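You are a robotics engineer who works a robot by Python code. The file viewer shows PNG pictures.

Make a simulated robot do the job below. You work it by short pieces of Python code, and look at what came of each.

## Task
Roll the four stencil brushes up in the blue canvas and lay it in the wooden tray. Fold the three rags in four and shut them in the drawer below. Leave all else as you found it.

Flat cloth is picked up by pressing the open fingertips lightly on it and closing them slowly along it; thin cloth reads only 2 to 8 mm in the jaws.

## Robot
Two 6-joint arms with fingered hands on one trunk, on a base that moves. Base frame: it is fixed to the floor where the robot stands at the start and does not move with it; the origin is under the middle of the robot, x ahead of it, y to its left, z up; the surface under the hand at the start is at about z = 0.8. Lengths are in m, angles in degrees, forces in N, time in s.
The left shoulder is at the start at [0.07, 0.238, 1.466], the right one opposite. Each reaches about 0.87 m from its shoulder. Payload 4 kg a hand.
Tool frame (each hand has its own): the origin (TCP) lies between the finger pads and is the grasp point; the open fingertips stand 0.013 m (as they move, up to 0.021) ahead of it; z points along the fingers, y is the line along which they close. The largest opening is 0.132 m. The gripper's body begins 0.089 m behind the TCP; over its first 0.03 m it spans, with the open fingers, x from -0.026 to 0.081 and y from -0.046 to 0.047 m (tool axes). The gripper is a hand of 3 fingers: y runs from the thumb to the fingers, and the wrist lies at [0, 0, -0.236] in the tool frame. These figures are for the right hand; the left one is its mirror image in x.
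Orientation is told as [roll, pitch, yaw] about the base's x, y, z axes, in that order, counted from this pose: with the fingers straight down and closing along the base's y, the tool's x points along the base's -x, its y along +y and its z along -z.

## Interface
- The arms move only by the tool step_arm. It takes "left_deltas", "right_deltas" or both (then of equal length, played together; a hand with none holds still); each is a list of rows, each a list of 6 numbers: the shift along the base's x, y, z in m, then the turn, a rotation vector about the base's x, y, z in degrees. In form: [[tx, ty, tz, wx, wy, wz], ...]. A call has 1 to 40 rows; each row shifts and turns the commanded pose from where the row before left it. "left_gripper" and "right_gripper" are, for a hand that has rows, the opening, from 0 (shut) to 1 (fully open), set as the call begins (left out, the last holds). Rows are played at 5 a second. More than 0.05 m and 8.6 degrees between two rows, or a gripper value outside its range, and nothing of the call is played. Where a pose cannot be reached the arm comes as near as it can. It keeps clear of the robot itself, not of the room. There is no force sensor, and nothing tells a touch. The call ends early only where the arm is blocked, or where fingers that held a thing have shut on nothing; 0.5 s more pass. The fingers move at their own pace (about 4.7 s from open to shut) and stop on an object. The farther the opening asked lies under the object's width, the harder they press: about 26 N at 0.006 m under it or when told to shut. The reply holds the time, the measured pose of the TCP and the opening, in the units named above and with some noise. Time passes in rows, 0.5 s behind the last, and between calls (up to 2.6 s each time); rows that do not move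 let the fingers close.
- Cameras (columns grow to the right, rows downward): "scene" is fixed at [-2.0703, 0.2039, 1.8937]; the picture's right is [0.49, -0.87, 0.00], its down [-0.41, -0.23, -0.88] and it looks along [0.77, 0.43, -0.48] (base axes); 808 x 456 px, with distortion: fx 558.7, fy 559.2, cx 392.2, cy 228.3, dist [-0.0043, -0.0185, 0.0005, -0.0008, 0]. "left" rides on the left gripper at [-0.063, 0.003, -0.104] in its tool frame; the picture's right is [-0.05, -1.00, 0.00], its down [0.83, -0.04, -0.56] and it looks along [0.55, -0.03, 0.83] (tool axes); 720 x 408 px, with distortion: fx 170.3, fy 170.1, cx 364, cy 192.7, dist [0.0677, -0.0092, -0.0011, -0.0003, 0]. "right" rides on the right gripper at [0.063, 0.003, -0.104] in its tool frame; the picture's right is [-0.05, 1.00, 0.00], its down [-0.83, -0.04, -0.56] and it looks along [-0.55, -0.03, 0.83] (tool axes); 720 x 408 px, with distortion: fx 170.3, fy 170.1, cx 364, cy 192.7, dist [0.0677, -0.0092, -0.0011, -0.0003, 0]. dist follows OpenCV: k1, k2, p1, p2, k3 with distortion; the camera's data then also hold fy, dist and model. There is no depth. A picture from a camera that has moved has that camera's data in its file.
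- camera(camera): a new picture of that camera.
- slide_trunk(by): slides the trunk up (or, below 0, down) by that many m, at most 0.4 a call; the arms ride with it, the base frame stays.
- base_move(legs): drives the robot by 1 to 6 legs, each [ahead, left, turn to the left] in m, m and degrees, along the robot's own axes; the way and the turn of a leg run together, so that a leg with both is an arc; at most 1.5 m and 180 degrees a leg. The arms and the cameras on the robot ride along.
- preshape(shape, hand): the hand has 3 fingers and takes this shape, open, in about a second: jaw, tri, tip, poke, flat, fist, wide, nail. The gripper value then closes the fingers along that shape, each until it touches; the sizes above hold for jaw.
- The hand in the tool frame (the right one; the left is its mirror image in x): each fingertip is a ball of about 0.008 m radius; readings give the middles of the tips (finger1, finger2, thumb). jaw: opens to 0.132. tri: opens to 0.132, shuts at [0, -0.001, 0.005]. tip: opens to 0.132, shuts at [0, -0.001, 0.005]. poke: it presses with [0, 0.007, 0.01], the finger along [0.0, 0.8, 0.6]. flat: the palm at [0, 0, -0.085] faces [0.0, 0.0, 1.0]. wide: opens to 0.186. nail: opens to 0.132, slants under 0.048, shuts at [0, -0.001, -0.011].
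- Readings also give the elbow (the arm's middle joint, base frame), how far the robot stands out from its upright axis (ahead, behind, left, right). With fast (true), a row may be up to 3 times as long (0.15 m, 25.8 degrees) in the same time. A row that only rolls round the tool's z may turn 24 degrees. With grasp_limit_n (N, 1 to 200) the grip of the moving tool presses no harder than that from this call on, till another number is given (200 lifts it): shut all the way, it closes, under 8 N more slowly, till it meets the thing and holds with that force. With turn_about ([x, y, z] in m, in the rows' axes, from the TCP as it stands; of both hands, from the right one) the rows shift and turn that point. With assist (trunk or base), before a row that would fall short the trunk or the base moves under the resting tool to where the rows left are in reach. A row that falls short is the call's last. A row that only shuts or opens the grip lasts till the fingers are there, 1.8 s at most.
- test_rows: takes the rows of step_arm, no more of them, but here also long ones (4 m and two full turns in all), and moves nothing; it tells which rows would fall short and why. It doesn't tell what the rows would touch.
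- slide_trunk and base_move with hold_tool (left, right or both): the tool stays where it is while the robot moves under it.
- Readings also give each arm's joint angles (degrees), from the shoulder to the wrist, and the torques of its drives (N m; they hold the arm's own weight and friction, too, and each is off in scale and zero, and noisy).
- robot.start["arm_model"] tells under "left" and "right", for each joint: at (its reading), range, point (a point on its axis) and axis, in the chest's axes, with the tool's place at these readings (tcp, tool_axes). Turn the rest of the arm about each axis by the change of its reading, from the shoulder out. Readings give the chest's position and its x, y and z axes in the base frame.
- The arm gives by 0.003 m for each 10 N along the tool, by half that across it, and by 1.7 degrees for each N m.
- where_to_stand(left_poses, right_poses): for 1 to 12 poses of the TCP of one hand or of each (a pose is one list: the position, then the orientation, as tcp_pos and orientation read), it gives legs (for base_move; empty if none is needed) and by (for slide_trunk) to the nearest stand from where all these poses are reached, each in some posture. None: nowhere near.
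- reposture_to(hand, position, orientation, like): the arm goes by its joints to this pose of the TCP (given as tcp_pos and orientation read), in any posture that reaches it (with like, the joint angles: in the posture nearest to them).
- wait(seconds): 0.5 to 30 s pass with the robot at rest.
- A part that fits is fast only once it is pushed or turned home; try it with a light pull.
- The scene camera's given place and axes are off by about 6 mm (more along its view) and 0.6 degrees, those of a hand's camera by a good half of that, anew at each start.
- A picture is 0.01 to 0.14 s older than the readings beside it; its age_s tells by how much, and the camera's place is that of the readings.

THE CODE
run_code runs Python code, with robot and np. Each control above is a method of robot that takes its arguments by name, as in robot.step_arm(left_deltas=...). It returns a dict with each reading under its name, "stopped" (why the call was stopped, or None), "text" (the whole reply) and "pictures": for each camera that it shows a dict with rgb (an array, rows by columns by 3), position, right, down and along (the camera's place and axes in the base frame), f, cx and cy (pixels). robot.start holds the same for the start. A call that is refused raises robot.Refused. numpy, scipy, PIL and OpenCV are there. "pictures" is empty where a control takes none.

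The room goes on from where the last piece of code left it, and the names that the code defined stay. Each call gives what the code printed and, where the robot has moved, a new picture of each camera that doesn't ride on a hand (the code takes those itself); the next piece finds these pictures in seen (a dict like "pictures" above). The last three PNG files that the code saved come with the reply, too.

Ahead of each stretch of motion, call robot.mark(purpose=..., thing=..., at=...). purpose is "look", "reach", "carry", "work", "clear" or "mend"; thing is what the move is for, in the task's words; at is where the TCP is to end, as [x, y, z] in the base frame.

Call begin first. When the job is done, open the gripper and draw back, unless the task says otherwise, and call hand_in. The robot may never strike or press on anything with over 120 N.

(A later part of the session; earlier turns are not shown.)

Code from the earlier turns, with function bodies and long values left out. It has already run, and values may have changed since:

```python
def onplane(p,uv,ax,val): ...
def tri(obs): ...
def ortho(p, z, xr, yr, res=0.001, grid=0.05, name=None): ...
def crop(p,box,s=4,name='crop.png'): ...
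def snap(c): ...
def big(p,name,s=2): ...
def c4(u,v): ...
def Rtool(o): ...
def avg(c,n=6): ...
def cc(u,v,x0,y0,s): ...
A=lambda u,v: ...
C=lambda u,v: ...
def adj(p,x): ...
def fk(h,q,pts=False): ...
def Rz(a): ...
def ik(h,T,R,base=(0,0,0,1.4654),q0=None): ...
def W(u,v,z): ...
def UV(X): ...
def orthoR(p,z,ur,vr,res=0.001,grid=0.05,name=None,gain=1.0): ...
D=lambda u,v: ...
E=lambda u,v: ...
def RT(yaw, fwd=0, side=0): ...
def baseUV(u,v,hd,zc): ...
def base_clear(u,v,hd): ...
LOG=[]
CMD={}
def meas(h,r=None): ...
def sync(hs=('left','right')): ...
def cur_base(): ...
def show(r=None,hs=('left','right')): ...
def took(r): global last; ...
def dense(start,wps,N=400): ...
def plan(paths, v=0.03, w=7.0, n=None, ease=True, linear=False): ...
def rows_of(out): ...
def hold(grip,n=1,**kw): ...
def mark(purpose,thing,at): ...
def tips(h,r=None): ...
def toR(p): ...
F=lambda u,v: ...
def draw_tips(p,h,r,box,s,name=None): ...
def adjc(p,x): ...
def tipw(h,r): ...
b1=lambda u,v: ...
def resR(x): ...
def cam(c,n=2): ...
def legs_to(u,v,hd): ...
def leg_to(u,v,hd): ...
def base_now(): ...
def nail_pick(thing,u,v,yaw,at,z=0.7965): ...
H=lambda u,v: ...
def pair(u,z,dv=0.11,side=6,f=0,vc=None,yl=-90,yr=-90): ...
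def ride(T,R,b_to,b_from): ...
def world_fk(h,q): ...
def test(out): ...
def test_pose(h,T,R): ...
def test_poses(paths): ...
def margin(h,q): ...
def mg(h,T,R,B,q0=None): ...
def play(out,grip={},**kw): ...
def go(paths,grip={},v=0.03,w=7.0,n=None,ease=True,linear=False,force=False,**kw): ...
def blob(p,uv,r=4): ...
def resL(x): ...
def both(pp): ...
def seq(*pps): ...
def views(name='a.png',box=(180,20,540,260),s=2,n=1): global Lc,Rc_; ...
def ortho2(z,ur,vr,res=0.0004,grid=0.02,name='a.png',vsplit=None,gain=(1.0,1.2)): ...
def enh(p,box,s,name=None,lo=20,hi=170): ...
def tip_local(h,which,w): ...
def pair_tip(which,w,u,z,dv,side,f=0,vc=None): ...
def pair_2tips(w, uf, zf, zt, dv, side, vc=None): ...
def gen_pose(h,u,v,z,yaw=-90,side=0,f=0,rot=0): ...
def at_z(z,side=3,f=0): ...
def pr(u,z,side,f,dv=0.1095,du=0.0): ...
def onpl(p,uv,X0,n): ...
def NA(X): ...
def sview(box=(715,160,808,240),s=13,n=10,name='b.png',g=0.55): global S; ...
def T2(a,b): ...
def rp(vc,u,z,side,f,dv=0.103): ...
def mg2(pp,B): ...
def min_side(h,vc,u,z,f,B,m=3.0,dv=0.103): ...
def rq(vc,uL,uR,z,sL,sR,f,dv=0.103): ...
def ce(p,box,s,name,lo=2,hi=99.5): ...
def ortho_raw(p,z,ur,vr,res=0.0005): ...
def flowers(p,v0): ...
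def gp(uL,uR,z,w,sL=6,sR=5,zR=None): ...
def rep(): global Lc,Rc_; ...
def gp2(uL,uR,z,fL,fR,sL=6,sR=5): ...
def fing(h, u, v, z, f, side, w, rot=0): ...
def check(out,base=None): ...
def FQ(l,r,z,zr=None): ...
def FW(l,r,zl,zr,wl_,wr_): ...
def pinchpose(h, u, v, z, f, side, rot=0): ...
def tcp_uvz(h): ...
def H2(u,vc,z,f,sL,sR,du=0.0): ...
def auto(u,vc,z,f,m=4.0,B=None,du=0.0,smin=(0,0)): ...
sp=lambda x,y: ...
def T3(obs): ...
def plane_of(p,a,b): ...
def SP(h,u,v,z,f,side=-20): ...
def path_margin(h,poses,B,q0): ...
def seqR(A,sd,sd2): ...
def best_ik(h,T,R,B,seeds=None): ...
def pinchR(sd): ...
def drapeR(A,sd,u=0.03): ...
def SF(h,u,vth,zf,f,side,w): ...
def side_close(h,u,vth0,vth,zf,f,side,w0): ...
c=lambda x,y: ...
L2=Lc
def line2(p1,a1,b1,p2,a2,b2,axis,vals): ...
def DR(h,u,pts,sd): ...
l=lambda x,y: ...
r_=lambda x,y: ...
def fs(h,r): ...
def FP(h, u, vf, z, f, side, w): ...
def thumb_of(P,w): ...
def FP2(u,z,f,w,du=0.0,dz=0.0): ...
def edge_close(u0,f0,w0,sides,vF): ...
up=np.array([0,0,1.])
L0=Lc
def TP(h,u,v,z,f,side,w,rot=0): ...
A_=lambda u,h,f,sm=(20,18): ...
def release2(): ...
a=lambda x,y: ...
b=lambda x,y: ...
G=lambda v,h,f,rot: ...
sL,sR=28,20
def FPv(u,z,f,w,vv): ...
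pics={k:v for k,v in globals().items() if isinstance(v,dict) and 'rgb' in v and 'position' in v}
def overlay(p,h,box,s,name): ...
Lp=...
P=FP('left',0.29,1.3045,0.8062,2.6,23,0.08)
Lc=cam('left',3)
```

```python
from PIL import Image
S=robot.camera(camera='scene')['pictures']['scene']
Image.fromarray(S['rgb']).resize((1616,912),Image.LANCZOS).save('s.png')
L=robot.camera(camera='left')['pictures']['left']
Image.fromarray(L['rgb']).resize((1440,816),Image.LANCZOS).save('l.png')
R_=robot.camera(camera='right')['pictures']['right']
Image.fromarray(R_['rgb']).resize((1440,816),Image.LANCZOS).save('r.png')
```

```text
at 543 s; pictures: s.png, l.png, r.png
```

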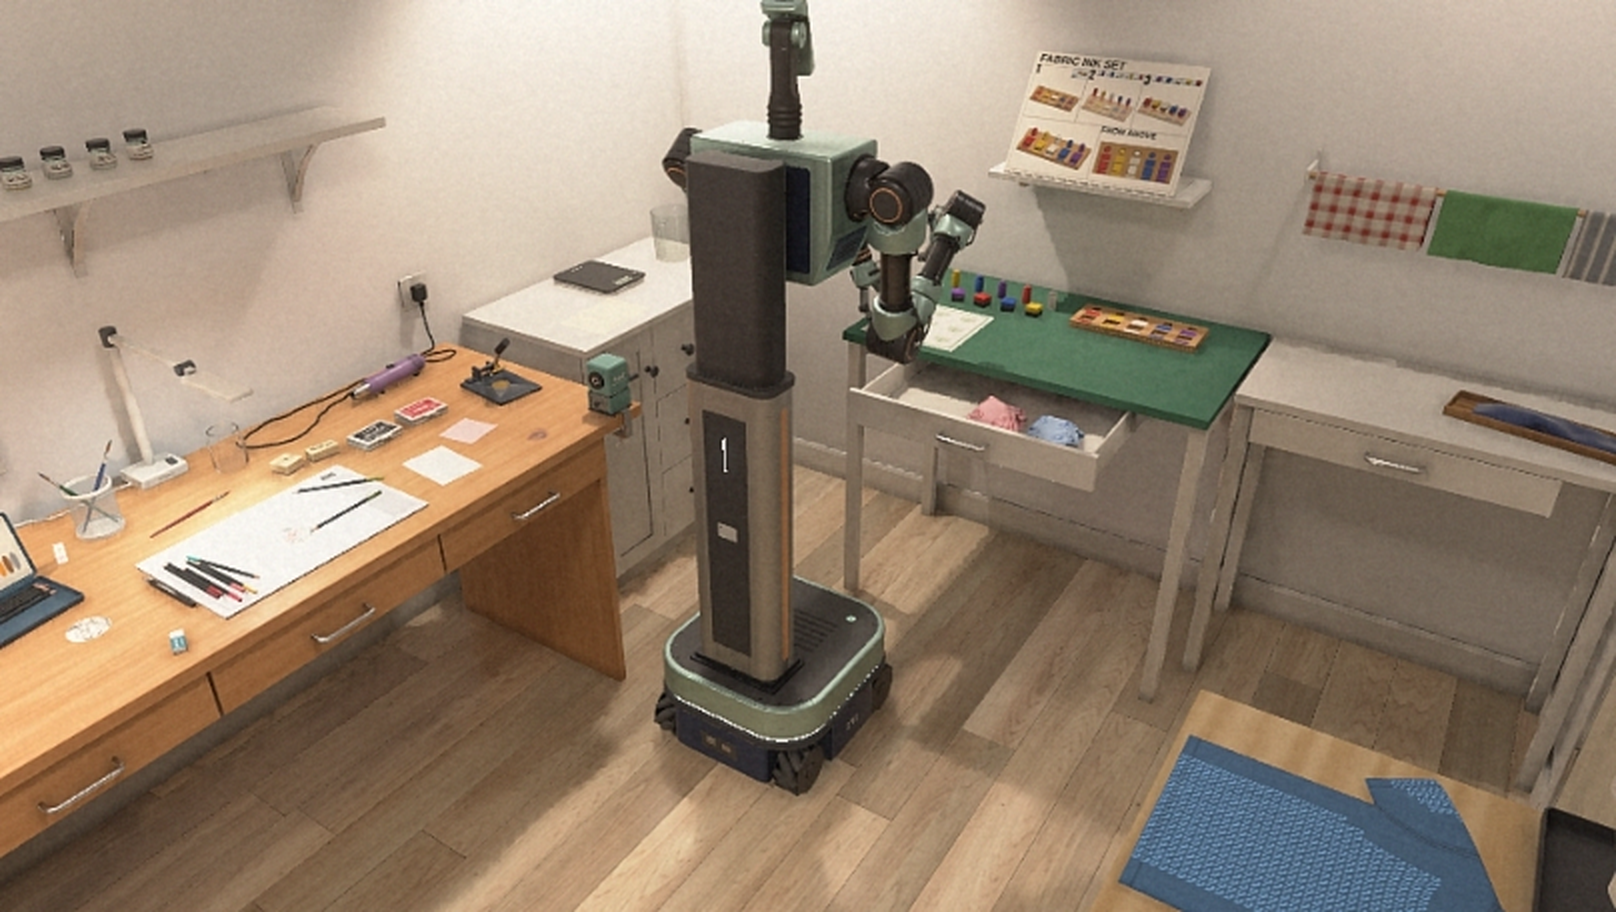

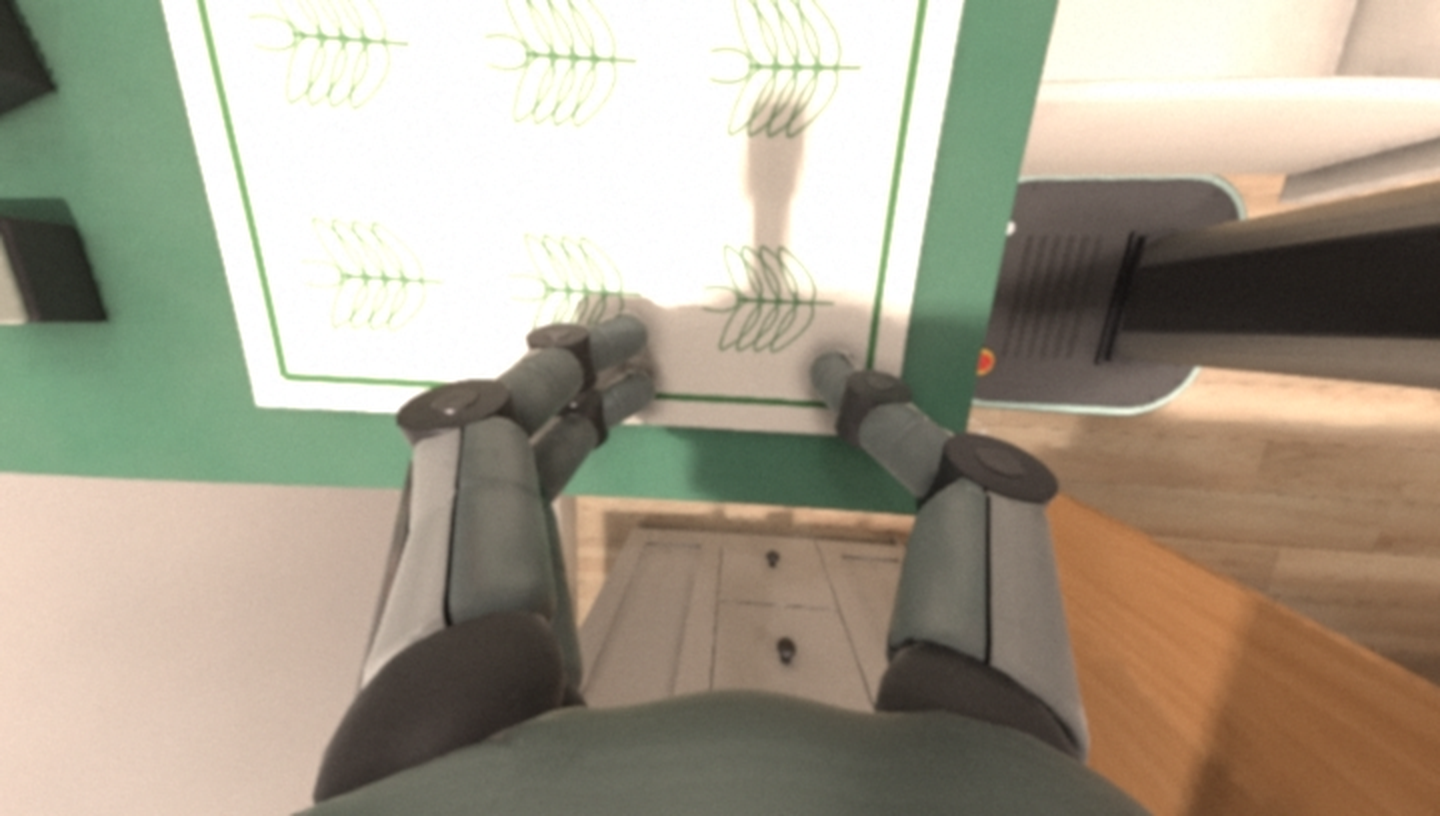

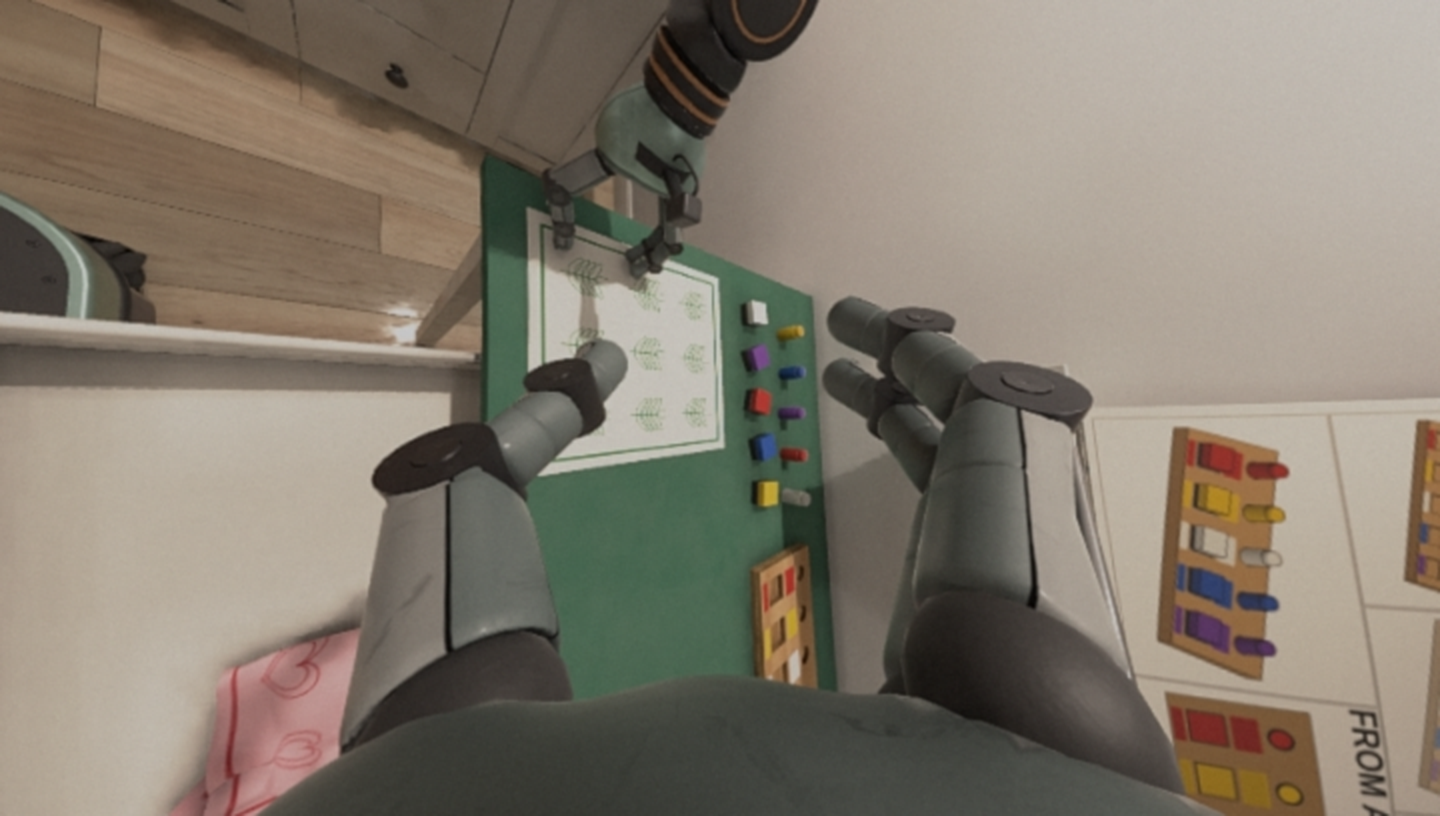

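```python
np.set_printoptions(precision=4,suppress=True,linewidth=200)
for i,r in enumerate(LOG):
    if i<165: continue
    try:
        tl=tips('left',r); tr=tips('right',r)
        kl=np.argmin(tl[:2,2]); kr=np.argmin(tr[:2,2])
        print(i,r['t'],'L',tl[kl],'th',tl[2],r['left_grip_width'],'| R',tr[kr],'th',tr[2],r['right_grip_width'],r['stopped'])
    except Exception as e: print(i,'err',e)
```

```text
165 421.0 L [0.1458 1.0147 0.809 ] th [0.1336 1.0045 0.7867] 0.0081 | R [0.1448 0.7979 0.8078] th [0.1327 0.8082 0.7866] 0.0084 None
166 423.0 L [0.1452 1.0142 0.813 ] th [0.1205 1.0036 0.7565] 0.0442 | R [0.1448 0.798  0.8078] th [0.1328 0.8082 0.7866] 0.0084 None
167 424.9 L [0.1926 1.0146 0.807 ] th [0.1661 1.004  0.7454] 0.0498 | R [0.1441 0.7975 0.809 ] th [0.1347 0.8078 0.7983] 0.0 None
168 426.7 L [0.177  1.0137 0.8075] th [0.1488 1.0035 0.7449] 0.0498 | R [0.1294 0.7987 0.8063] th [0.1207 0.8091 0.7996] 0.0 None
169 427.6 L [0.1777 1.0069 0.8122] th [0.1514 0.9953 0.7525] 0.0493 | R [0.1295 0.7986 0.8065] th [0.1208 0.809  0.7997] 0.0 None
170 430.1 L [0.1589 1.0082 0.8487] th [0.1327 0.9966 0.7889] 0.0493 | R [0.1295 0.7986 0.8066] th [0.1208 0.809  0.7998] 0.0 None
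171 432.2 L [0.1455 1.0086 0.8067] th [0.1345 0.9995 0.7975] 0.005 | R [0.1295 0.7986 0.8066] th [0.1208 0.809  0.7998] 0.0 None
172 433.4 L [0.1438 1.0091 0.8074] th [0.1348 0.9985 0.8007] 0.0006 | R [0.1294 0.7987 0.8066] th [0.1207 0.8091 0.7998] 0.0 None
173 435.6 L [0.1384 1.0063 0.8403] th [0.1271 0.9965 0.8346] 0.0 | R [0.1328 0.7977 0.8408] th [0.1231 0.8081 0.8354] 0.0 None
174 441.6 L [0.1298 1.0299 1.0497] th [0.1173 1.0219 1.0512] 0.0 | R [0.1298 0.8178 1.049 ] th [0.119  0.8272 1.0508] 0.0 None
175 445.3 L [0.1326 0.6707 1.0496] th [0.1201 0.6626 1.0511] 0.0 | R [0.1337 0.4585 1.0486] th [0.1229 0.4679 1.0505] 0.0 None
176 450.8 L [0.3201 0.6643 0.8923] th [0.3086 0.6549 0.8939] 0.0 | R [0.3202 0.4486 0.8928] th [0.3112 0.4601 0.8926] 0.0 None
177 454.4 L [0.3278 0.6506 0.8943] th [0.3161 0.6415 0.8961] 0.0 | R [0.3362 0.4358 0.8948] th [0.3272 0.4472 0.8946] 0.0 None
178 460.8 L [0.2036 0.6573 0.8277] th [0.1915 0.6488 0.8252] 0.0 | R [0.187  0.4432 0.8291] th [0.1789 0.4547 0.8252] 0.0 None
179 462.4 L [0.215  0.6578 0.8442] th [0.1815 0.6476 0.8153] 0.0249 | R [0.1977 0.4447 0.8454] th [0.1659 0.4541 0.8148] 0.0272 None
180 466.9 L [0.1209 0.791  0.9984] th [0.0852 0.7794 0.9726] 0.0249 | R [0.2031 0.3986 0.9708] th [0.2137 0.3741 0.9338] 0.0269 None
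181 469.0 L [0.1208 0.7914 0.874 ] th [0.0852 0.7798 0.8482] 0.0249 | R [0.2024 0.3979 0.8462] th [0.2131 0.3733 0.8092] 0.0269 None
182 471.2 L [0.1212 0.7913 0.8728] th [0.0856 0.7796 0.847 ] 0.0249 | R [0.2046 0.4702 0.8148] th [0.2143 0.4425 0.7529] 0.0501 None
183 474.1 L [0.1218 0.7918 0.8724] th [0.0861 0.7802 0.8467] 0.0249 | R [0.2243 0.4486 0.805 ] th [0.2146 0.4481 0.7823] 0.0109 None
184 477.3 L [0.121  0.7913 0.8728] th [0.0854 0.7796 0.847 ] 0.0249 | R [0.2036 0.454  0.8131] th [0.2147 0.4416 0.7903] 0.0078 None
185 478.6 L [0.1213 0.791  0.8728] th [0.0856 0.7793 0.847 ] 0.0249 | R [0.2048 0.4545 0.8144] th [0.2158 0.4463 0.8048] 0.0 None
186 480.6 L [0.1212 0.7914 0.8728] th [0.0856 0.7797 0.847 ] 0.0249 | R [0.2042 0.4931 0.9257] th [0.2151 0.484  0.9171] 0.0 None
187 486.2 L [0.1213 0.7918 0.997 ] th [0.0857 0.7802 0.9712] 0.0249 | R [0.2044 0.4936 1.0497] th [0.2154 0.4845 1.0411] 0.0 None
188 490.6 L [0.1121 1.3317 0.9975] th [0.0766 1.3198 0.9717] 0.0249 | R [0.1974 1.0337 1.0507] th [0.2085 1.0246 1.0421] 0.0 None
189 494.0 L [0.1044 1.2458 0.9225] th [0.0631 1.2375 0.9054] 0.0249 | R [0.0627 0.8613 0.9403] th [0.0734 0.8499 0.9435] 0.0 None
190 499.1 L [0.1046 1.2461 0.9226] th [0.0633 1.2378 0.9055] 0.0249 | R [0.0633 0.9945 0.8027] th [0.0744 0.9815 0.8006] 0.0 None
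191 502.1 L [0.1045 1.2457 0.9227] th [0.0632 1.2374 0.9056] 0.0249 | R [0.0658 0.8919 0.7375] th [0.0768 0.8795 0.7331] 0.0 None
192 507.5 L [0.1043 1.2455 0.9228] th [0.063  1.2372 0.9057] 0.0249 | R [0.0653 0.8808 0.74  ] th [0.0785 0.8724 0.7346] 0.0 None
193 508.5 L [0.1046 1.2456 0.9226] th [0.0633 1.2373 0.9055] 0.0249 | R [0.0636 0.8886 0.7511] th [0.0808 0.8598 0.7246] 0.0244 None
194 511.1 L [0.1045 1.2456 0.9227] th [0.0632 1.2373 0.9056] 0.0249 | R [0.0675 0.8606 0.8334] th [0.0785 0.8221 0.8187] 0.0238 None
195 513.8 L [0.1128 1.3572 0.9226] th [0.0714 1.3494 0.9055] 0.0249 | R [0.0712 0.9732 0.8332] th [0.0814 0.9344 0.8185] 0.0238 None
196 516.9 L [0.1638 1.3042 0.8339] th [0.0975 1.2944 0.778 ] 0.0697 | R [0.1657 1.0855 0.8352] th [0.0999 1.096  0.7768] 0.0697 None
197 519.0 L [0.2171 1.3046 0.8079] th [0.1505 1.2947 0.7501] 0.07 | R [0.2184 1.0869 0.8074] th [0.1527 1.0974 0.7488] 0.07 None
198 521.0 L [0.1949 1.3058 0.8079] th [0.1274 1.294  0.7501] 0.0706 | R [0.1954 1.0868 0.8073] th [0.1296 1.0972 0.7489] 0.0703 None
199 522.8 L [0.2204 1.3208 0.8072] th [0.1532 1.3091 0.7491] 0.0703 | R [0.2214 1.0886 0.8069] th [0.1551 1.0987 0.7474] 0.0703 None
200 524.6 L [0.2042 1.3196 0.8054] th [0.1356 1.309  0.7488] 0.0708 | R [0.2015 1.0889 0.8057] th [0.137  1.0993 0.7472] 0.07 None
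201 525.8 L [0.2166 1.3195 0.8196] th [0.1518 1.309  0.7619] 0.0697 | R [0.217  1.0888 0.8195] th [0.1521 1.0991 0.7613] 0.07 None
202 528.8 L [0.2167 1.3195 0.8196] th [0.1519 1.309  0.7619] 0.07 | R [0.2171 1.0886 0.8196] th [0.1523 1.0989 0.7614] 0.07 None
203 532.3 L [0.2166 1.3194 0.8196] th [0.1518 1.3085 0.7635] 0.07 | R [0.1964 1.1341 1.1948] th [0.1326 1.1423 1.1352] 0.07 None
204 534.3 L [0.2167 1.3195 0.8196] th [0.1518 1.3086 0.7635] 0.07 | R [0.1964 1.134  1.1941] th [0.1325 1.1421 1.1346] 0.07 None
205 537.4 L [0.2818 1.3022 0.9248] th [0.1853 1.2924 0.9295] 0.079 | R [0.1963 1.1334 1.1945] th [0.1325 1.1416 1.1349] 0.07 None
206 539.1 L [0.282  1.3018 0.8256] th [0.1854 1.2921 0.8301] 0.079 | R [0.196  1.1335 1.0953] th [0.1322 1.1418 1.0357] 0.07 None
207 540.6 L [0.2898 1.3039 0.809 ] th [0.1932 1.2941 0.8098] 0.0784 | R [0.1954 1.1335 1.0946] th [0.1316 1.1417 1.035 ] 0.07 None
208 542.1 L [0.2872 1.3054 0.8098] th [0.2003 1.2947 0.8101] 0.07 | R [0.1961 1.1336 1.0945] th [0.1323 1.1419 1.0349] 0.07 stopped in row 2 (left hand): the held thing left the tool; the commanded pose is now the measured one
209 543.4 L [0.2791 1.3052 0.8092] th [0.2048 1.2943 0.8112] 0.0582 | R [0.1955 1.1335 1.0947] th [0.1317 1.1417 1.0351] 0.07 None
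at 543 s; pictures: none, as the robot has not moved
```

```python
for i,r in enumerate(LOG):
    if i<105 or i>165: continue
    try:
        tl=tips('left',r); tr=tips('right',r)
        kl=np.argmin(tl[:2,2]); kr=np.argmin(tr[:2,2])
        print(i,r['t'],'L',tl[kl],'th',tl[2],r['left_grip_width'],'| R',tr[kr],'th',tr[2],r['right_grip_width'],r['stopped'])
    except Exception as e: print(i,'err',e)
```

```text
None
106 242.6 L [0.2967 0.7298 0.8325] th [0.2867 0.7187 0.8341] 0.0 | R [0.301  0.5022 0.8318] th [0.2921 0.5132 0.8352] 0.0 None
107 245.0 L [0.2072 0.7035 0.8321] th [0.1972 0.6923 0.8337] 0.0 | R [0.2123 0.4748 0.8332] th [0.2038 0.4868 0.8355] 0.0 None
108 251.6 L [0.2142 0.7133 0.826 ] th [0.1238 0.7027 0.8115] 0.0739 | R [0.2452 0.4973 0.8274] th [0.1541 0.5094 0.8295] 0.0759 None
109 253.2 L [0.2145 0.7131 0.8092] th [0.1241 0.7024 0.7945] 0.0739 | R [0.2446 0.4973 0.8102] th [0.1534 0.5095 0.8115] 0.0756 None
110 255.0 L [0.1931 0.7137 0.8104] th [0.1064 0.7032 0.7858] 0.0736 | R [0.2134 0.4973 0.8105] th [0.1224 0.5091 0.8054] 0.0759 stopped in row 7 (right hand): the arm was blocked; the commanded pose is now the measured one
111 257.1 L [0.2138 0.7048 0.8091] th [0.1233 0.6941 0.7912] 0.0742 | R [0.2432 0.4967 0.8103] th [0.1519 0.5082 0.8109] 0.075 None
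112 259.2 L [0.1964 0.7049 0.8089] th [0.107  0.6944 0.7864] 0.0742 | R [0.2132 0.4973 0.81  ] th [0.1205 0.5076 0.8017] 0.0764 None
113 262.6 L [0.2079 0.7109 0.8166] th [0.1238 0.7003 0.7525] 0.0876 | R [0.2396 0.5004 0.8169] th [0.1272 0.5102 0.7473] 0.1159 None
114 264.1 L [0.2082 0.7107 0.8072] th [0.1236 0.7002 0.7429] 0.0879 | R [0.2402 0.5003 0.8077] th [0.1273 0.5104 0.7369] 0.1159 None
115 265.8 L [0.2008 0.7103 0.8076] th [0.1162 0.6999 0.7433] 0.0885 | R [0.2313 0.5002 0.8075] th [0.1183 0.5105 0.737 ] 0.1159 None
116 267.4 L [0.1999 0.7105 0.809 ] th [0.1164 0.7    0.744 ] 0.0882 | R [0.2432 0.4992 0.8075] th [0.1308 0.5103 0.7338] 0.1159 None
117 271.6 L [0.1761 0.7105 0.8089] th [0.0925 0.6998 0.7441] 0.0882 | R [0.1868 0.4991 0.8079] th [0.0797 0.5099 0.7285] 0.1154 None
118 273.7 L [0.1761 0.7105 0.8092] th [0.0925 0.6998 0.7444] 0.0879 | R [0.2136 0.5006 0.8075] th [0.1116 0.5124 0.7217] 0.1145 None
119 275.4 L [0.1759 0.7105 0.809 ] th [0.0923 0.6998 0.7442] 0.0876 | R [0.1962 0.5007 0.808 ] th [0.0933 0.5119 0.7234] 0.1159 None
120 278.4 L [0.1583 0.7107 0.8095] th [0.0762 0.6998 0.7429] 0.0882 | R [0.1601 0.5011 0.8081] th [0.0582 0.5118 0.7237] 0.1154 None
121 279.7 L [0.1484 0.71   0.8085] th [0.067  0.6998 0.7401] 0.0885 | R [0.1479 0.5016 0.8063] th [0.0492 0.5115 0.7208] 0.1154 None
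122 280.7 L [0.1458 0.7104 0.8147] th [0.0656 0.6997 0.7485] 0.0851 | R [0.1464 0.5018 0.8146] th [0.0487 0.5123 0.7295] 0.1128 None
123 283.4 L [0.1741 0.7102 0.8135] th [0.1207 0.6998 0.7671] 0.0557 | R [0.1754 0.5018 0.815 ] th [0.1203 0.5117 0.7676] 0.0546 None
124 284.9 L [0.1776 0.7102 0.8085] th [0.123  0.7001 0.7605] 0.056 | R [0.1775 0.5005 0.8077] th [0.122  0.5106 0.759 ] 0.0549 None
125 287.0 L [0.1574 0.7094 0.8086] th [0.1027 0.6999 0.7594] 0.0563 | R [0.158  0.4994 0.8073] th [0.102  0.5097 0.7573] 0.0552 None
126 289.1 L [0.1565 0.7104 0.8085] th [0.1025 0.7    0.7599] 0.0557 | R [0.1774 0.5031 0.8076] th [0.1214 0.5133 0.7576] 0.0552 None
127 291.4 L [0.1526 0.7101 0.8089] th [0.0987 0.6995 0.7603] 0.0554 | R [0.154  0.5031 0.8073] th [0.0981 0.5134 0.7573] 0.0552 None
128 292.9 L [0.1528 0.7109 0.826 ] th [0.1024 0.7003 0.7756] 0.0552 | R [0.1533 0.5002 0.8269] th [0.1031 0.5099 0.7747] 0.0546 None
129 300.0 L [0.133  0.71   0.8004] th [0.125  0.7    0.8027] 0.0 | R [0.1338 0.5003 0.8012] th [0.1259 0.5101 0.8034] 0.0 None
130 307.2 L [0.1533 0.7111 0.826 ] th [0.1036 0.6998 0.7752] 0.0543 | R [0.1537 0.5002 0.8265] th [0.1028 0.5094 0.7753] 0.0546 None
131 309.9 L [0.1523 0.7135 0.8074] th [0.1248 0.701  0.7404] 0.0549 | R [0.1525 0.4988 0.8075] th [0.1237 0.509  0.7401] 0.0549 None
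132 312.2 L [0.1452 0.7123 0.8074] th [0.1329 0.7012 0.7906] 0.0081 | R [0.1452 0.4984 0.8078] th [0.1333 0.5089 0.7878] 0.0076 None
133 314.7 L [0.1422 0.7105 0.8065] th [0.1343 0.6995 0.8007] 0.0 | R [0.133  0.522  0.8083] th [0.1322 0.5099 0.7943] 0.0 None
134 317.1 L [0.1455 0.7117 0.839 ] th [0.1357 0.7014 0.8345] 0.0 | R [0.1454 0.4984 0.8379] th [0.136  0.509  0.8332] 0.0 None
135 320.6 L [0.1358 0.693  1.0378] th [0.1238 0.6838 1.0397] 0.0 | R [0.133  0.4815 1.0381] th [0.1226 0.4919 1.0397] 0.0 None
136 326.5 L [0.2819 0.6587 0.8703] th [0.2704 0.6491 0.8729] 0.0 | R [0.279  0.4446 0.8714] th [0.2699 0.4562 0.8718] 0.0 None
137 330.3 L [0.2159 0.6578 0.8432] th [0.2034 0.6491 0.8434] 0.0 | R [0.2136 0.4446 0.8441] th [0.2048 0.4562 0.8419] 0.0 None
138 331.7 L [0.1831 0.6544 0.8248] th [0.1706 0.6458 0.8233] 0.0 | R [0.18   0.4411 0.8252] th [0.1715 0.4527 0.8219] 0.0 None
139 334.1 L [0.191  0.6541 0.839 ] th [0.1575 0.6451 0.811 ] 0.0266 | R [0.1902 0.4412 0.8436] th [0.158  0.4527 0.8123] 0.0258 None
140 337.1 L [0.1377 0.7272 0.8858] th [0.0975 0.717  0.8695] 0.0252 | R [0.148  0.4095 0.8886] th [0.1068 0.4206 0.8706] 0.0258 None
141 340.1 L [0.1065 0.9261 0.7674] th [0.0765 0.9153 0.7362] 0.0252 | R [0.1481 0.4103 0.8887] th [0.1068 0.4214 0.8707] 0.0258 None
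142 341.8 L [0.1376 0.916  0.7407] th [0.1115 0.905  0.7143] 0.0207 | R [0.1482 0.4103 0.8887] th [0.1069 0.4214 0.8707] 0.0258 None
143 343.3 L [0.124  0.9176 0.7256] th [0.1173 0.9051 0.7202] 0.0031 | R [0.149  0.4105 0.8884] th [0.1077 0.4216 0.8704] 0.0258 None
144 346.4 L [-0.0636  0.9178  0.7224] th [-0.0694  0.9061  0.7202] 0.0 | R [0.1485 0.411  0.8886] th [0.1073 0.422  0.8706] 0.0258 None
145 347.4 L [-0.0833  0.9179  0.7222] th [-0.089   0.9062  0.72  ] 0.0 | R [0.1486 0.4109 0.8884] th [0.1074 0.4219 0.8704] 0.0258 None
146 348.3 L [-0.1034  0.9179  0.7222] th [-0.1091  0.9061  0.72  ] 0.0 | R [0.1485 0.411  0.8885] th [0.1073 0.422  0.8705] 0.0258 None
147 349.8 L [-0.0946  0.9154  0.7384] th [-0.1216  0.9035  0.7087] 0.0258 | R [0.1477 0.4106 0.8892] th [0.1065 0.4217 0.8712] 0.0258 None
148 354.3 L [0.1218 0.8087 0.9913] th [0.087  0.7974 0.9655] 0.026 | R [0.1866 0.4075 0.9762] th [0.197  0.3737 0.9173] 0.0496 None
149 356.3 L [0.1214 0.8084 0.8719] th [0.0867 0.797  0.8461] 0.026 | R [0.1864 0.4071 0.857 ] th [0.1968 0.3732 0.7981] 0.0496 None
150 358.4 L [0.1215 0.8084 0.8713] th [0.0867 0.797  0.8455] 0.026 | R [0.1906 0.4679 0.8146] th [0.201  0.4409 0.7522] 0.0496 None
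151 360.4 L [0.1213 0.8085 0.8717] th [0.0866 0.7971 0.8459] 0.026 | R [0.2122 0.4447 0.8122] th [0.2016 0.4435 0.796 ] 0.0067 None
152 362.2 L [0.1218 0.8081 0.8712] th [0.087  0.7968 0.8454] 0.026 | R [0.1911 0.4532 0.812 ] th [0.2021 0.4463 0.8036] 0.0 None
153 364.5 L [0.1216 0.8085 0.8712] th [0.0869 0.7971 0.8454] 0.026 | R [0.1918 0.497  0.9191] th [0.2025 0.4877 0.9107] 0.0 None
154 370.4 L [0.1217 0.8081 1.0007] th [0.0868 0.7967 0.975 ] 0.026 | R [0.1916 0.4969 1.0481] th [0.2027 0.4884 1.0397] 0.0 None
155 382.8 L [0.1173 1.1487 1.001 ] th [0.0825 1.1372 0.9753] 0.026 | R [0.1881 0.8365 1.0494] th [0.1992 0.828  1.041 ] 0.0 None
156 388.7 L [0.1038 1.0639 0.9214] th [0.0628 1.0555 0.9057] 0.026 | R [0.0711 0.704  0.9398] th [0.0819 0.6926 0.9448] 0.0 None
157 393.7 L [0.1039 1.0641 0.9213] th [0.0628 1.0557 0.9056] 0.026 | R [0.0715 0.8477 0.8037] th [0.0822 0.8352 0.8037] 0.0 None
158 400.4 L [0.1039 1.0638 0.9214] th [0.0629 1.0554 0.9057] 0.026 | R [0.0711 0.7409 0.7369] th [0.0815 0.7281 0.7353] 0.0 None
159 403.4 L [0.1039 1.0638 0.9214] th [0.0629 1.0554 0.9057] 0.026 | R [0.0696 0.753  0.7478] th [0.0813 0.7166 0.7286] 0.0255 None
160 406.2 L [0.1039 1.0638 0.9214] th [0.0629 1.0554 0.9057] 0.026 | R [0.07   0.7203 0.826 ] th [0.0817 0.6804 0.8161] 0.0249 None
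161 410.5 L [0.1648 1.0123 0.835 ] th [0.0991 1.0022 0.7784] 0.0694 | R [0.1648 0.7956 0.8356] th [0.0996 0.8061 0.7777] 0.0689 None
162 412.6 L [0.2164 1.0151 0.808 ] th [0.1497 1.0045 0.7496] 0.0703 | R [0.2161 0.7976 0.8072] th [0.1503 0.8084 0.749 ] 0.0697 None
163 414.5 L [0.1973 1.0146 0.8083] th [0.1307 1.0043 0.7499] 0.0703 | R [0.1971 0.7979 0.8076] th [0.1314 0.8086 0.7492] 0.0697 None
164 417.9 L [0.1533 1.0136 0.8086] th [0.0887 1.0039 0.7501] 0.0697 | R [0.151  0.798  0.8079] th [0.087  0.8081 0.7492] 0.0692 None
165 421.0 L [0.1458 1.0147 0.809 ] th [0.1336 1.0045 0.7867] 0.0081 | R [0.1448 0.7979 0.8078] th [0.1327 0.8082 0.7866] 0.0084 None
at 543 s; pictures: none, as the robot has not moved
```

```python
def isP(x): return isinstance(x,dict) and 'rgb' in x
for k,x in list(globals().items()):
    if isP(x): print(k, x['rgb'].shape, UV(np.array(x['position'])), {kk:x[kk] for kk in x if kk in('age_s','t')})
    elif isinstance(x,dict) and any(isP(y) for y in x.values()): print(k,'dict',[(kk,UV(np.array(y['position'])).round(3)) for kk,y in x.items() if isP(y)])
    elif isinstance(x,(list,tuple)) and len(x) and any(isP(y) for y in x): print(k,'list',[UV(np.array(y['position'])).round(3) for y in x if isP(y)])
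print(robot.start['text'][:3000])
```

```text
seen dict [('scene', array([-2.08 ,  0.048,  1.894]))]
p (408, 720, 3) [0.0257 0.7663 1.0813] {'age_s': 0.043}
S (456, 808, 3) [-2.0798  0.0481  1.8937] {'age_s': 0.079}
L (408, 720, 3) [0.2394 1.2794 0.9367] {'age_s': 0.048}
Rr (408, 720, 3) [ 0.4589 -0.1159  1.0116] {'age_s': 0.027}
Sc (456, 808, 3) [-2.0792  0.0482  1.8922] {'age_s': 0.064}
v (408, 720, 3) [0.0199 0.9948 0.8399] {'age_s': 0.034}
SR (456, 808, 3) [-2.0769 -0.1078  1.8922] {'age_s': 0.064}
R1 (408, 720, 3) [0.1171 0.3156 0.9905] {'age_s': 0.017}
L1 (408, 720, 3) [0.026  0.766  1.0714] {'age_s': 0.037}
S1 (456, 808, 3) [-2.0792  0.0482  1.8922] {'age_s': 0.102}
R2 (408, 720, 3) [0.0199 0.5184 0.818 ] {'age_s': 0.021}
Ra (408, 720, 3) [0.4063 0.352  0.9133] {'age_s': 0.046}
Rb (408, 720, 3) [ 0.6064 -0.0275  0.9244] {'age_s': 0.036}
R3 (408, 720, 3) [0.3592 0.2053 0.9703] {'age_s': 0.049}
pp (408, 720, 3) [0.1049 0.4183 1.0818] {'age_s': 0.035}
L2 (408, 720, 3) [0.0257 0.7663 1.0813] {'age_s': 0.043}
Lc (408, 720, 3) [0.2399 1.2779 0.9354] {'age_s': 0.048}
Rc_ (408, 720, 3) [0.0739 1.1234 1.1543] {'age_s': 0.018}
SR1 (456, 808, 3) [-2.0769 -0.1078  1.8922] {'age_s': 0.09}
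Lc_s (408, 720, 3) [0.027  0.6332 1.0918] {'age_s': 0.027}
Rc_s (408, 720, 3) [0.2271 0.4157 1.0826] {'age_s': 0.021}
S_s (456, 808, 3) [-2.0792  0.0482  1.8922] {'age_s': 0.091}
L0 (408, 720, 3) [0.0429 0.995  0.8185] {'age_s': 0.037}
R0_ (408, 720, 3) [0.0338 0.5138 0.8857] {'age_s': 0.047}
Lprev (408, 720, 3) [0.0588 0.7022 0.9886] {'age_s': 0.047}
Rprev (408, 720, 3) [0.0699 0.4369 0.9901] {'age_s': 0.048}
Lbad (408, 720, 3) [0.0199 0.9948 0.8399] {'age_s': 0.034}
pics dict [('S', array([-2.079,  0.048,  1.892])), ('L', array([0.4  , 0.303, 0.939])), ('Rr', array([ 0.459, -0.116,  1.012])), ('Sc', array([-2.079,  0.048,  1.892])), ('SR', array([-2.077, -0.108,  1.892])), ('R1', array([0.117, 0.316, 0.991])), ('L1', array([0.026, 0.766, 1.071])), ('S1', array([-2.079,  0.048,  1.892])), ('R2', array([0.02 , 0.518, 0.818])), ('Ra', array([0.406, 0.352, 0.913])), ('Rb', array([ 0.606, -0.027,  0.924])), ('R3', array([0.359, 0.205, 0.97 ])), ('pp', array([0.105, 0.418, 1.082])), ('L2', array([0.026, 0.766, 1.081])), ('Lc', array([0.083, 1.304, 0.87 ])), ('Rc_', array([0.085, 1.119, 0.868])), ('SR1', array([-2.077, -0.108,  1.892])), ('Lc_s', array([0.027, 0.633, 1.092])), ('Rc_s', array([0.227, 0.416, 1.083])), ('S_s', array([-2.079,  0.048,  1.892])), ('L0', array([0.043, 0.995, 0.818])), ('R0_', array([0.034, 0.514, 0.886])), ('Lprev', array([0.059, 0.702, 0.989])), ('Rprev', array([0.07 , 0.437, 0.99 ])), ('Lbad', array([0.02 , 0.995, 0.84 ]))]
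R_ (408, 720, 3) [0.0711 1.1251 1.1541] {'age_s': 0.042}
t: 0.0
left_tcp_pos: [0.3586, 0.2682, 0.8349]
left_orientation: [-0.2, -0.2, -0.1]
left_grip_width: 0.1319
left_shape: jaw
left_fingertips: [[-0.0129, 0.0736, 0.0056], [0.012, 0.0748, 0.0045], [0.0005, -0.0751, 0.0047]]
left_joint angles: [-9.4, 5.1, 0.0, 91.4, 5.3, -81.7, 90.0]
left_joint torques: [4.72, 1.84, 0.32, 5.37, 0.09, -0.05, 0.09]
left_elbow: [0.048, 0.266, 1.146]
right_tcp_pos: [0.5122, -0.152, 0.9073]
right_orientation: [0.0, 0.1, 0.0]
right_grip_width: 0.1319
right_shape: jaw
right_fingertips: [[0.0117, 0.074, 0.0052], [-0.0114, 0.0743, 0.0044], [0.0004, -0.0748, 0.0044]]
right_joint angles: [18.1, -10.9, 0.0, 71.4, -10.3, -89.7, -86.5]
right_joint torques: [12.42, -2.87, -0.14, 6.48, 0.04, -0.03, 0.02]
right_elbow: [0.196, -0.177, 1.176]
trunk travel left (down, up): [-0.911, 0.029]
robot x, y, heading: [-0.0026, -0.0012, 0.1]
stands out: [0.55, 0.24, 0.35, 0.3]
chest position: [0.0028, 0.0006, 1.4654]
chest axes: [[1.0, 0.0, -0.0019], [0.0, 1.0, -0.0004], [0.0019, 0.0004, 1.0]]
at 543 s; pictures: none, as the robot has not moved
```

```python
def big(p,box=(0,0,720,408),s=2,g=1.0):
    im=np.clip(p['rgb'][box[1]:box[3],box[0]:box[2]].astype(float)*g,0,255).astype(np.uint8)
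    return Image.fromarray(im).resize((int((box[2]-box[0])*s),int((box[3]-box[1])*s)),Image.BICUBIC)
big(L2,s=2).save('a.png'); big(L0,s=2).save('b.png'); big(pics['Lc'],s=2).save('c.png')
```

```text
at 543 s; pictures: a.png, b.png, c.png
```

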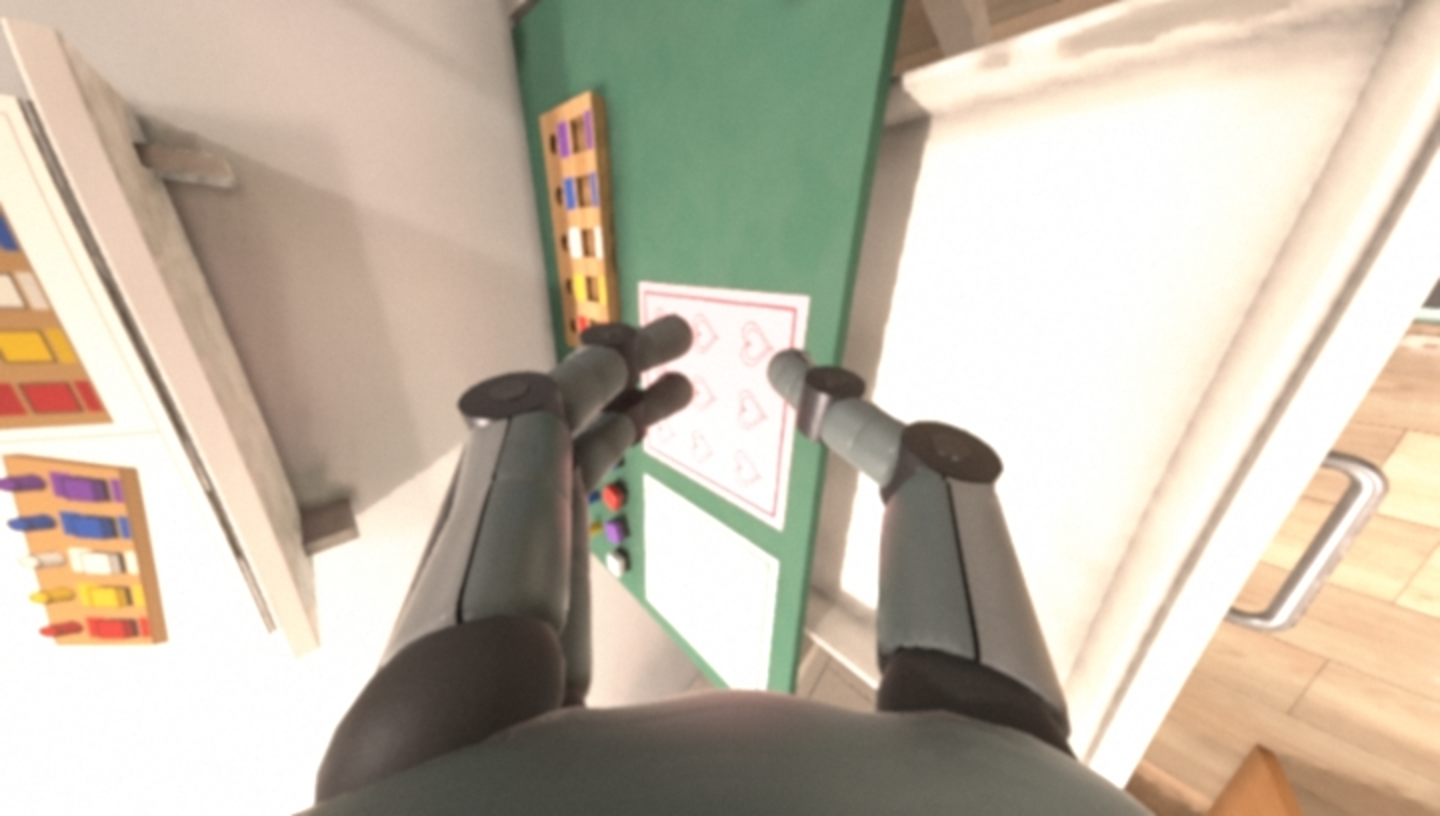

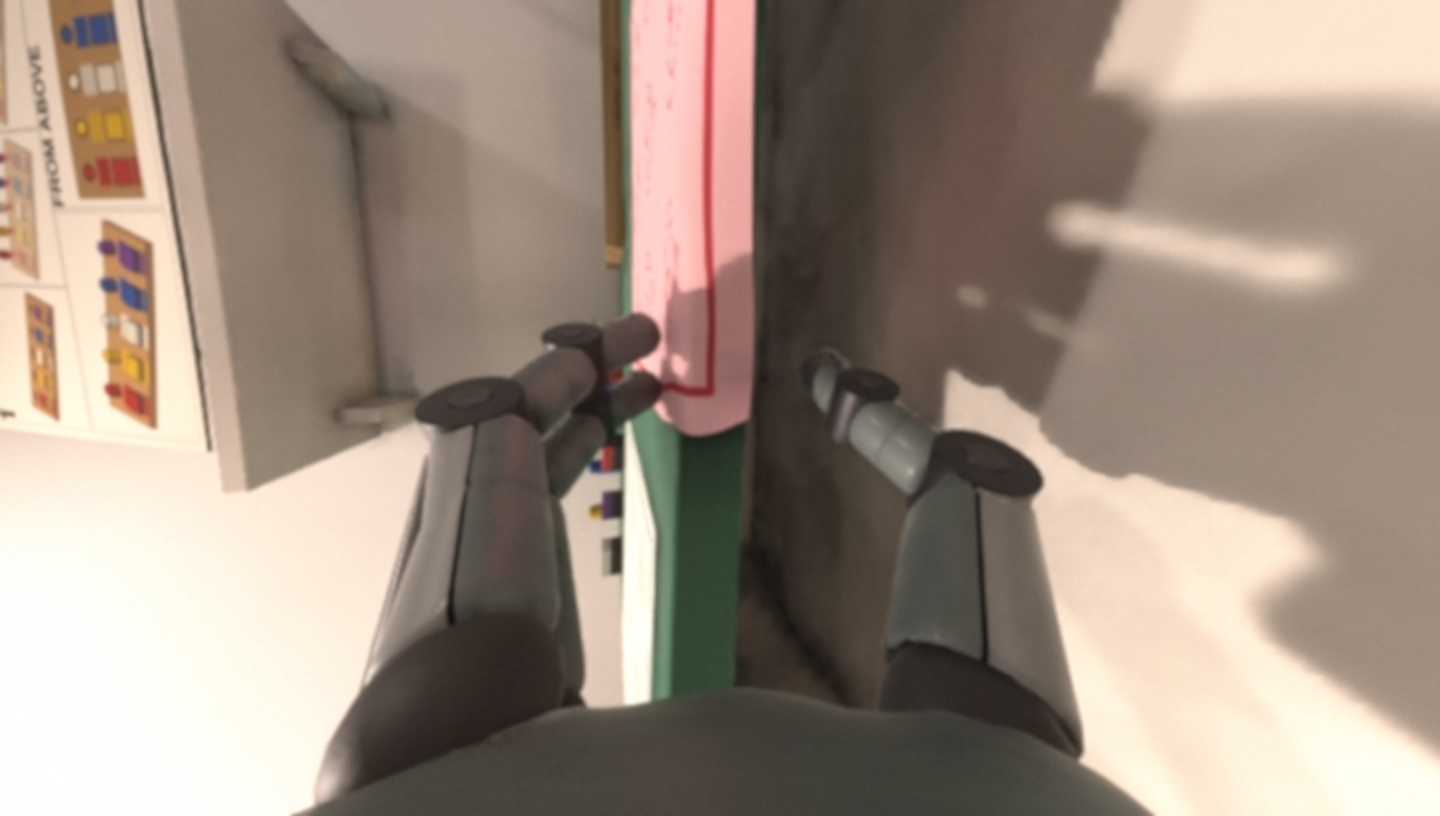

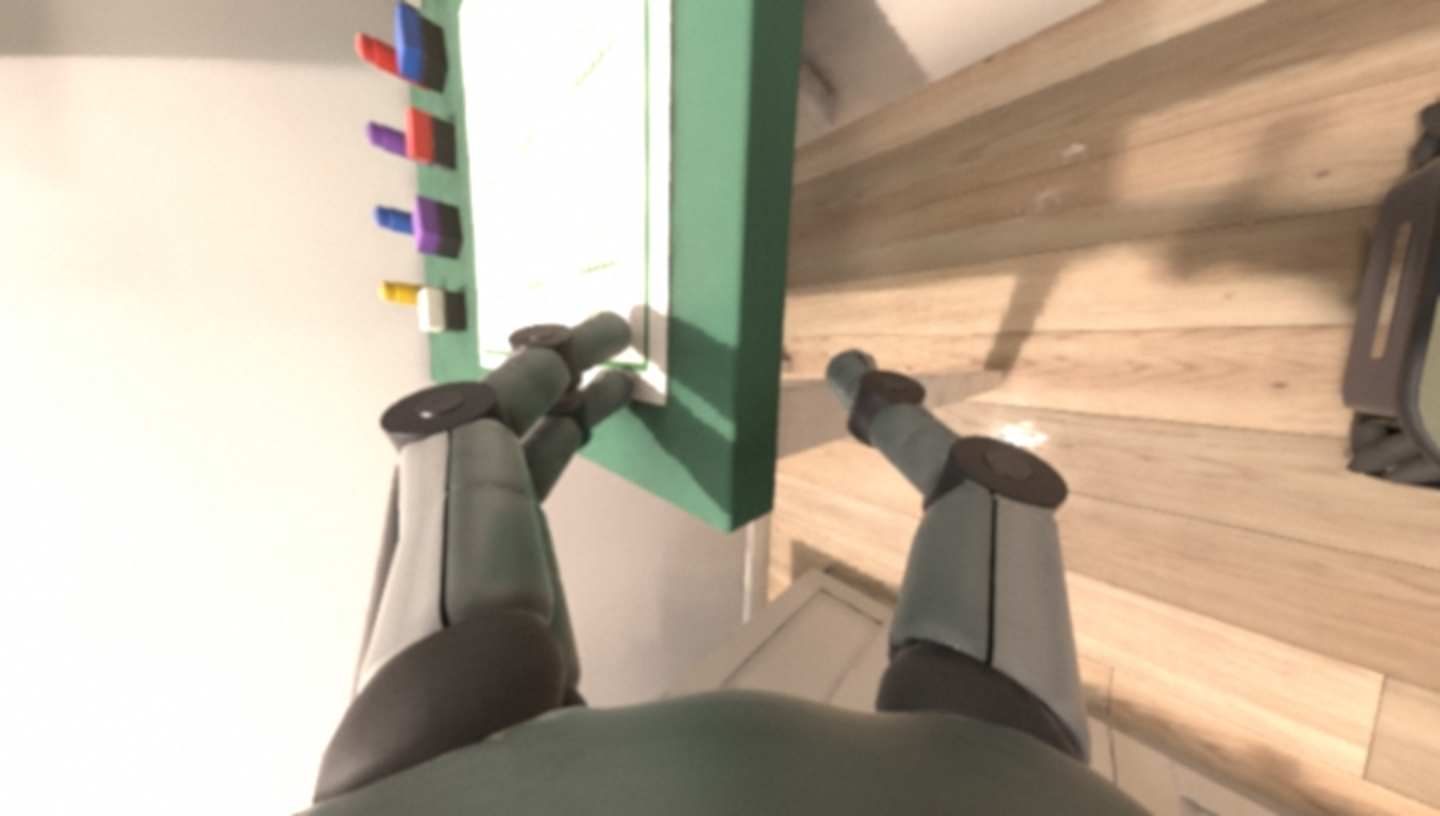

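```python
def avg(name,n):
    a=None
    for i in range(n):
        p=robot.camera(camera=name)['pictures'][name]
        a=p['rgb'].astype(float) if a is None else a+p['rgb']
    p=dict(p); p['f32']=a/n; p['rgb']=np.clip(a/n+0.5,0,255).astype(np.uint8); return p
SA=avg('scene',24); RA=avg('right',12); LA=avg('left',8)
T,Rm=CMD['left']
mark('clear','cream rag',T+0.06*up)
r=go({'left':[(T+0.06*up,Rm)]},v=0.02)
SB=avg('scene',24); RB=avg('right',12); LB=avg('left',8)
d=np.abs(SA['f32']-SB['f32']*SA['f32'].mean()/SB['f32'].mean()).mean(2)
box=(400,120,808,260)
a=Image.fromarray(SB['rgb'][box[1]:box[3],box[0]:box[2]]).resize((408*4,140*4),Image.BICUBIC)
b=Image.fromarray(np.clip(d[box[1]:box[3],box[0]:box[2]]*25,0,255).astype(np.uint8)).resize((408*4,140*4),Image.NEAREST).convert('RGB')
im=Image.new('RGB',(408*4,140*8)); im.paste(a,(0,0)); im.paste(b,(0,560)); im.save('a.png')
big(LB,s=2,g=0.9).save('b.png')
```

```text
check left rows 6 min margin 7.2 at 5 worst err 0.0000 q end [ 37.  -8.   0.  62.  17. -94.   6.]
t 544.9 stopped None base [-0.2772, 1.2448, -4.6] chest z 1.3103
left uvz [0.2429 1.2955 0.8757] err mm [-1.  -0.3 -1. ] rot err [ 0.   0.3 -0. ] w 0.0596 q [36.0, -7.6, 0.0, 63.5, 16.8, -94.4, 6.0] tq [16.2, -2.14, 0.31, 5.26, 0.42, -0.04, 0.11]
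at 545 s; pictures: scene, a.png, b.png
```

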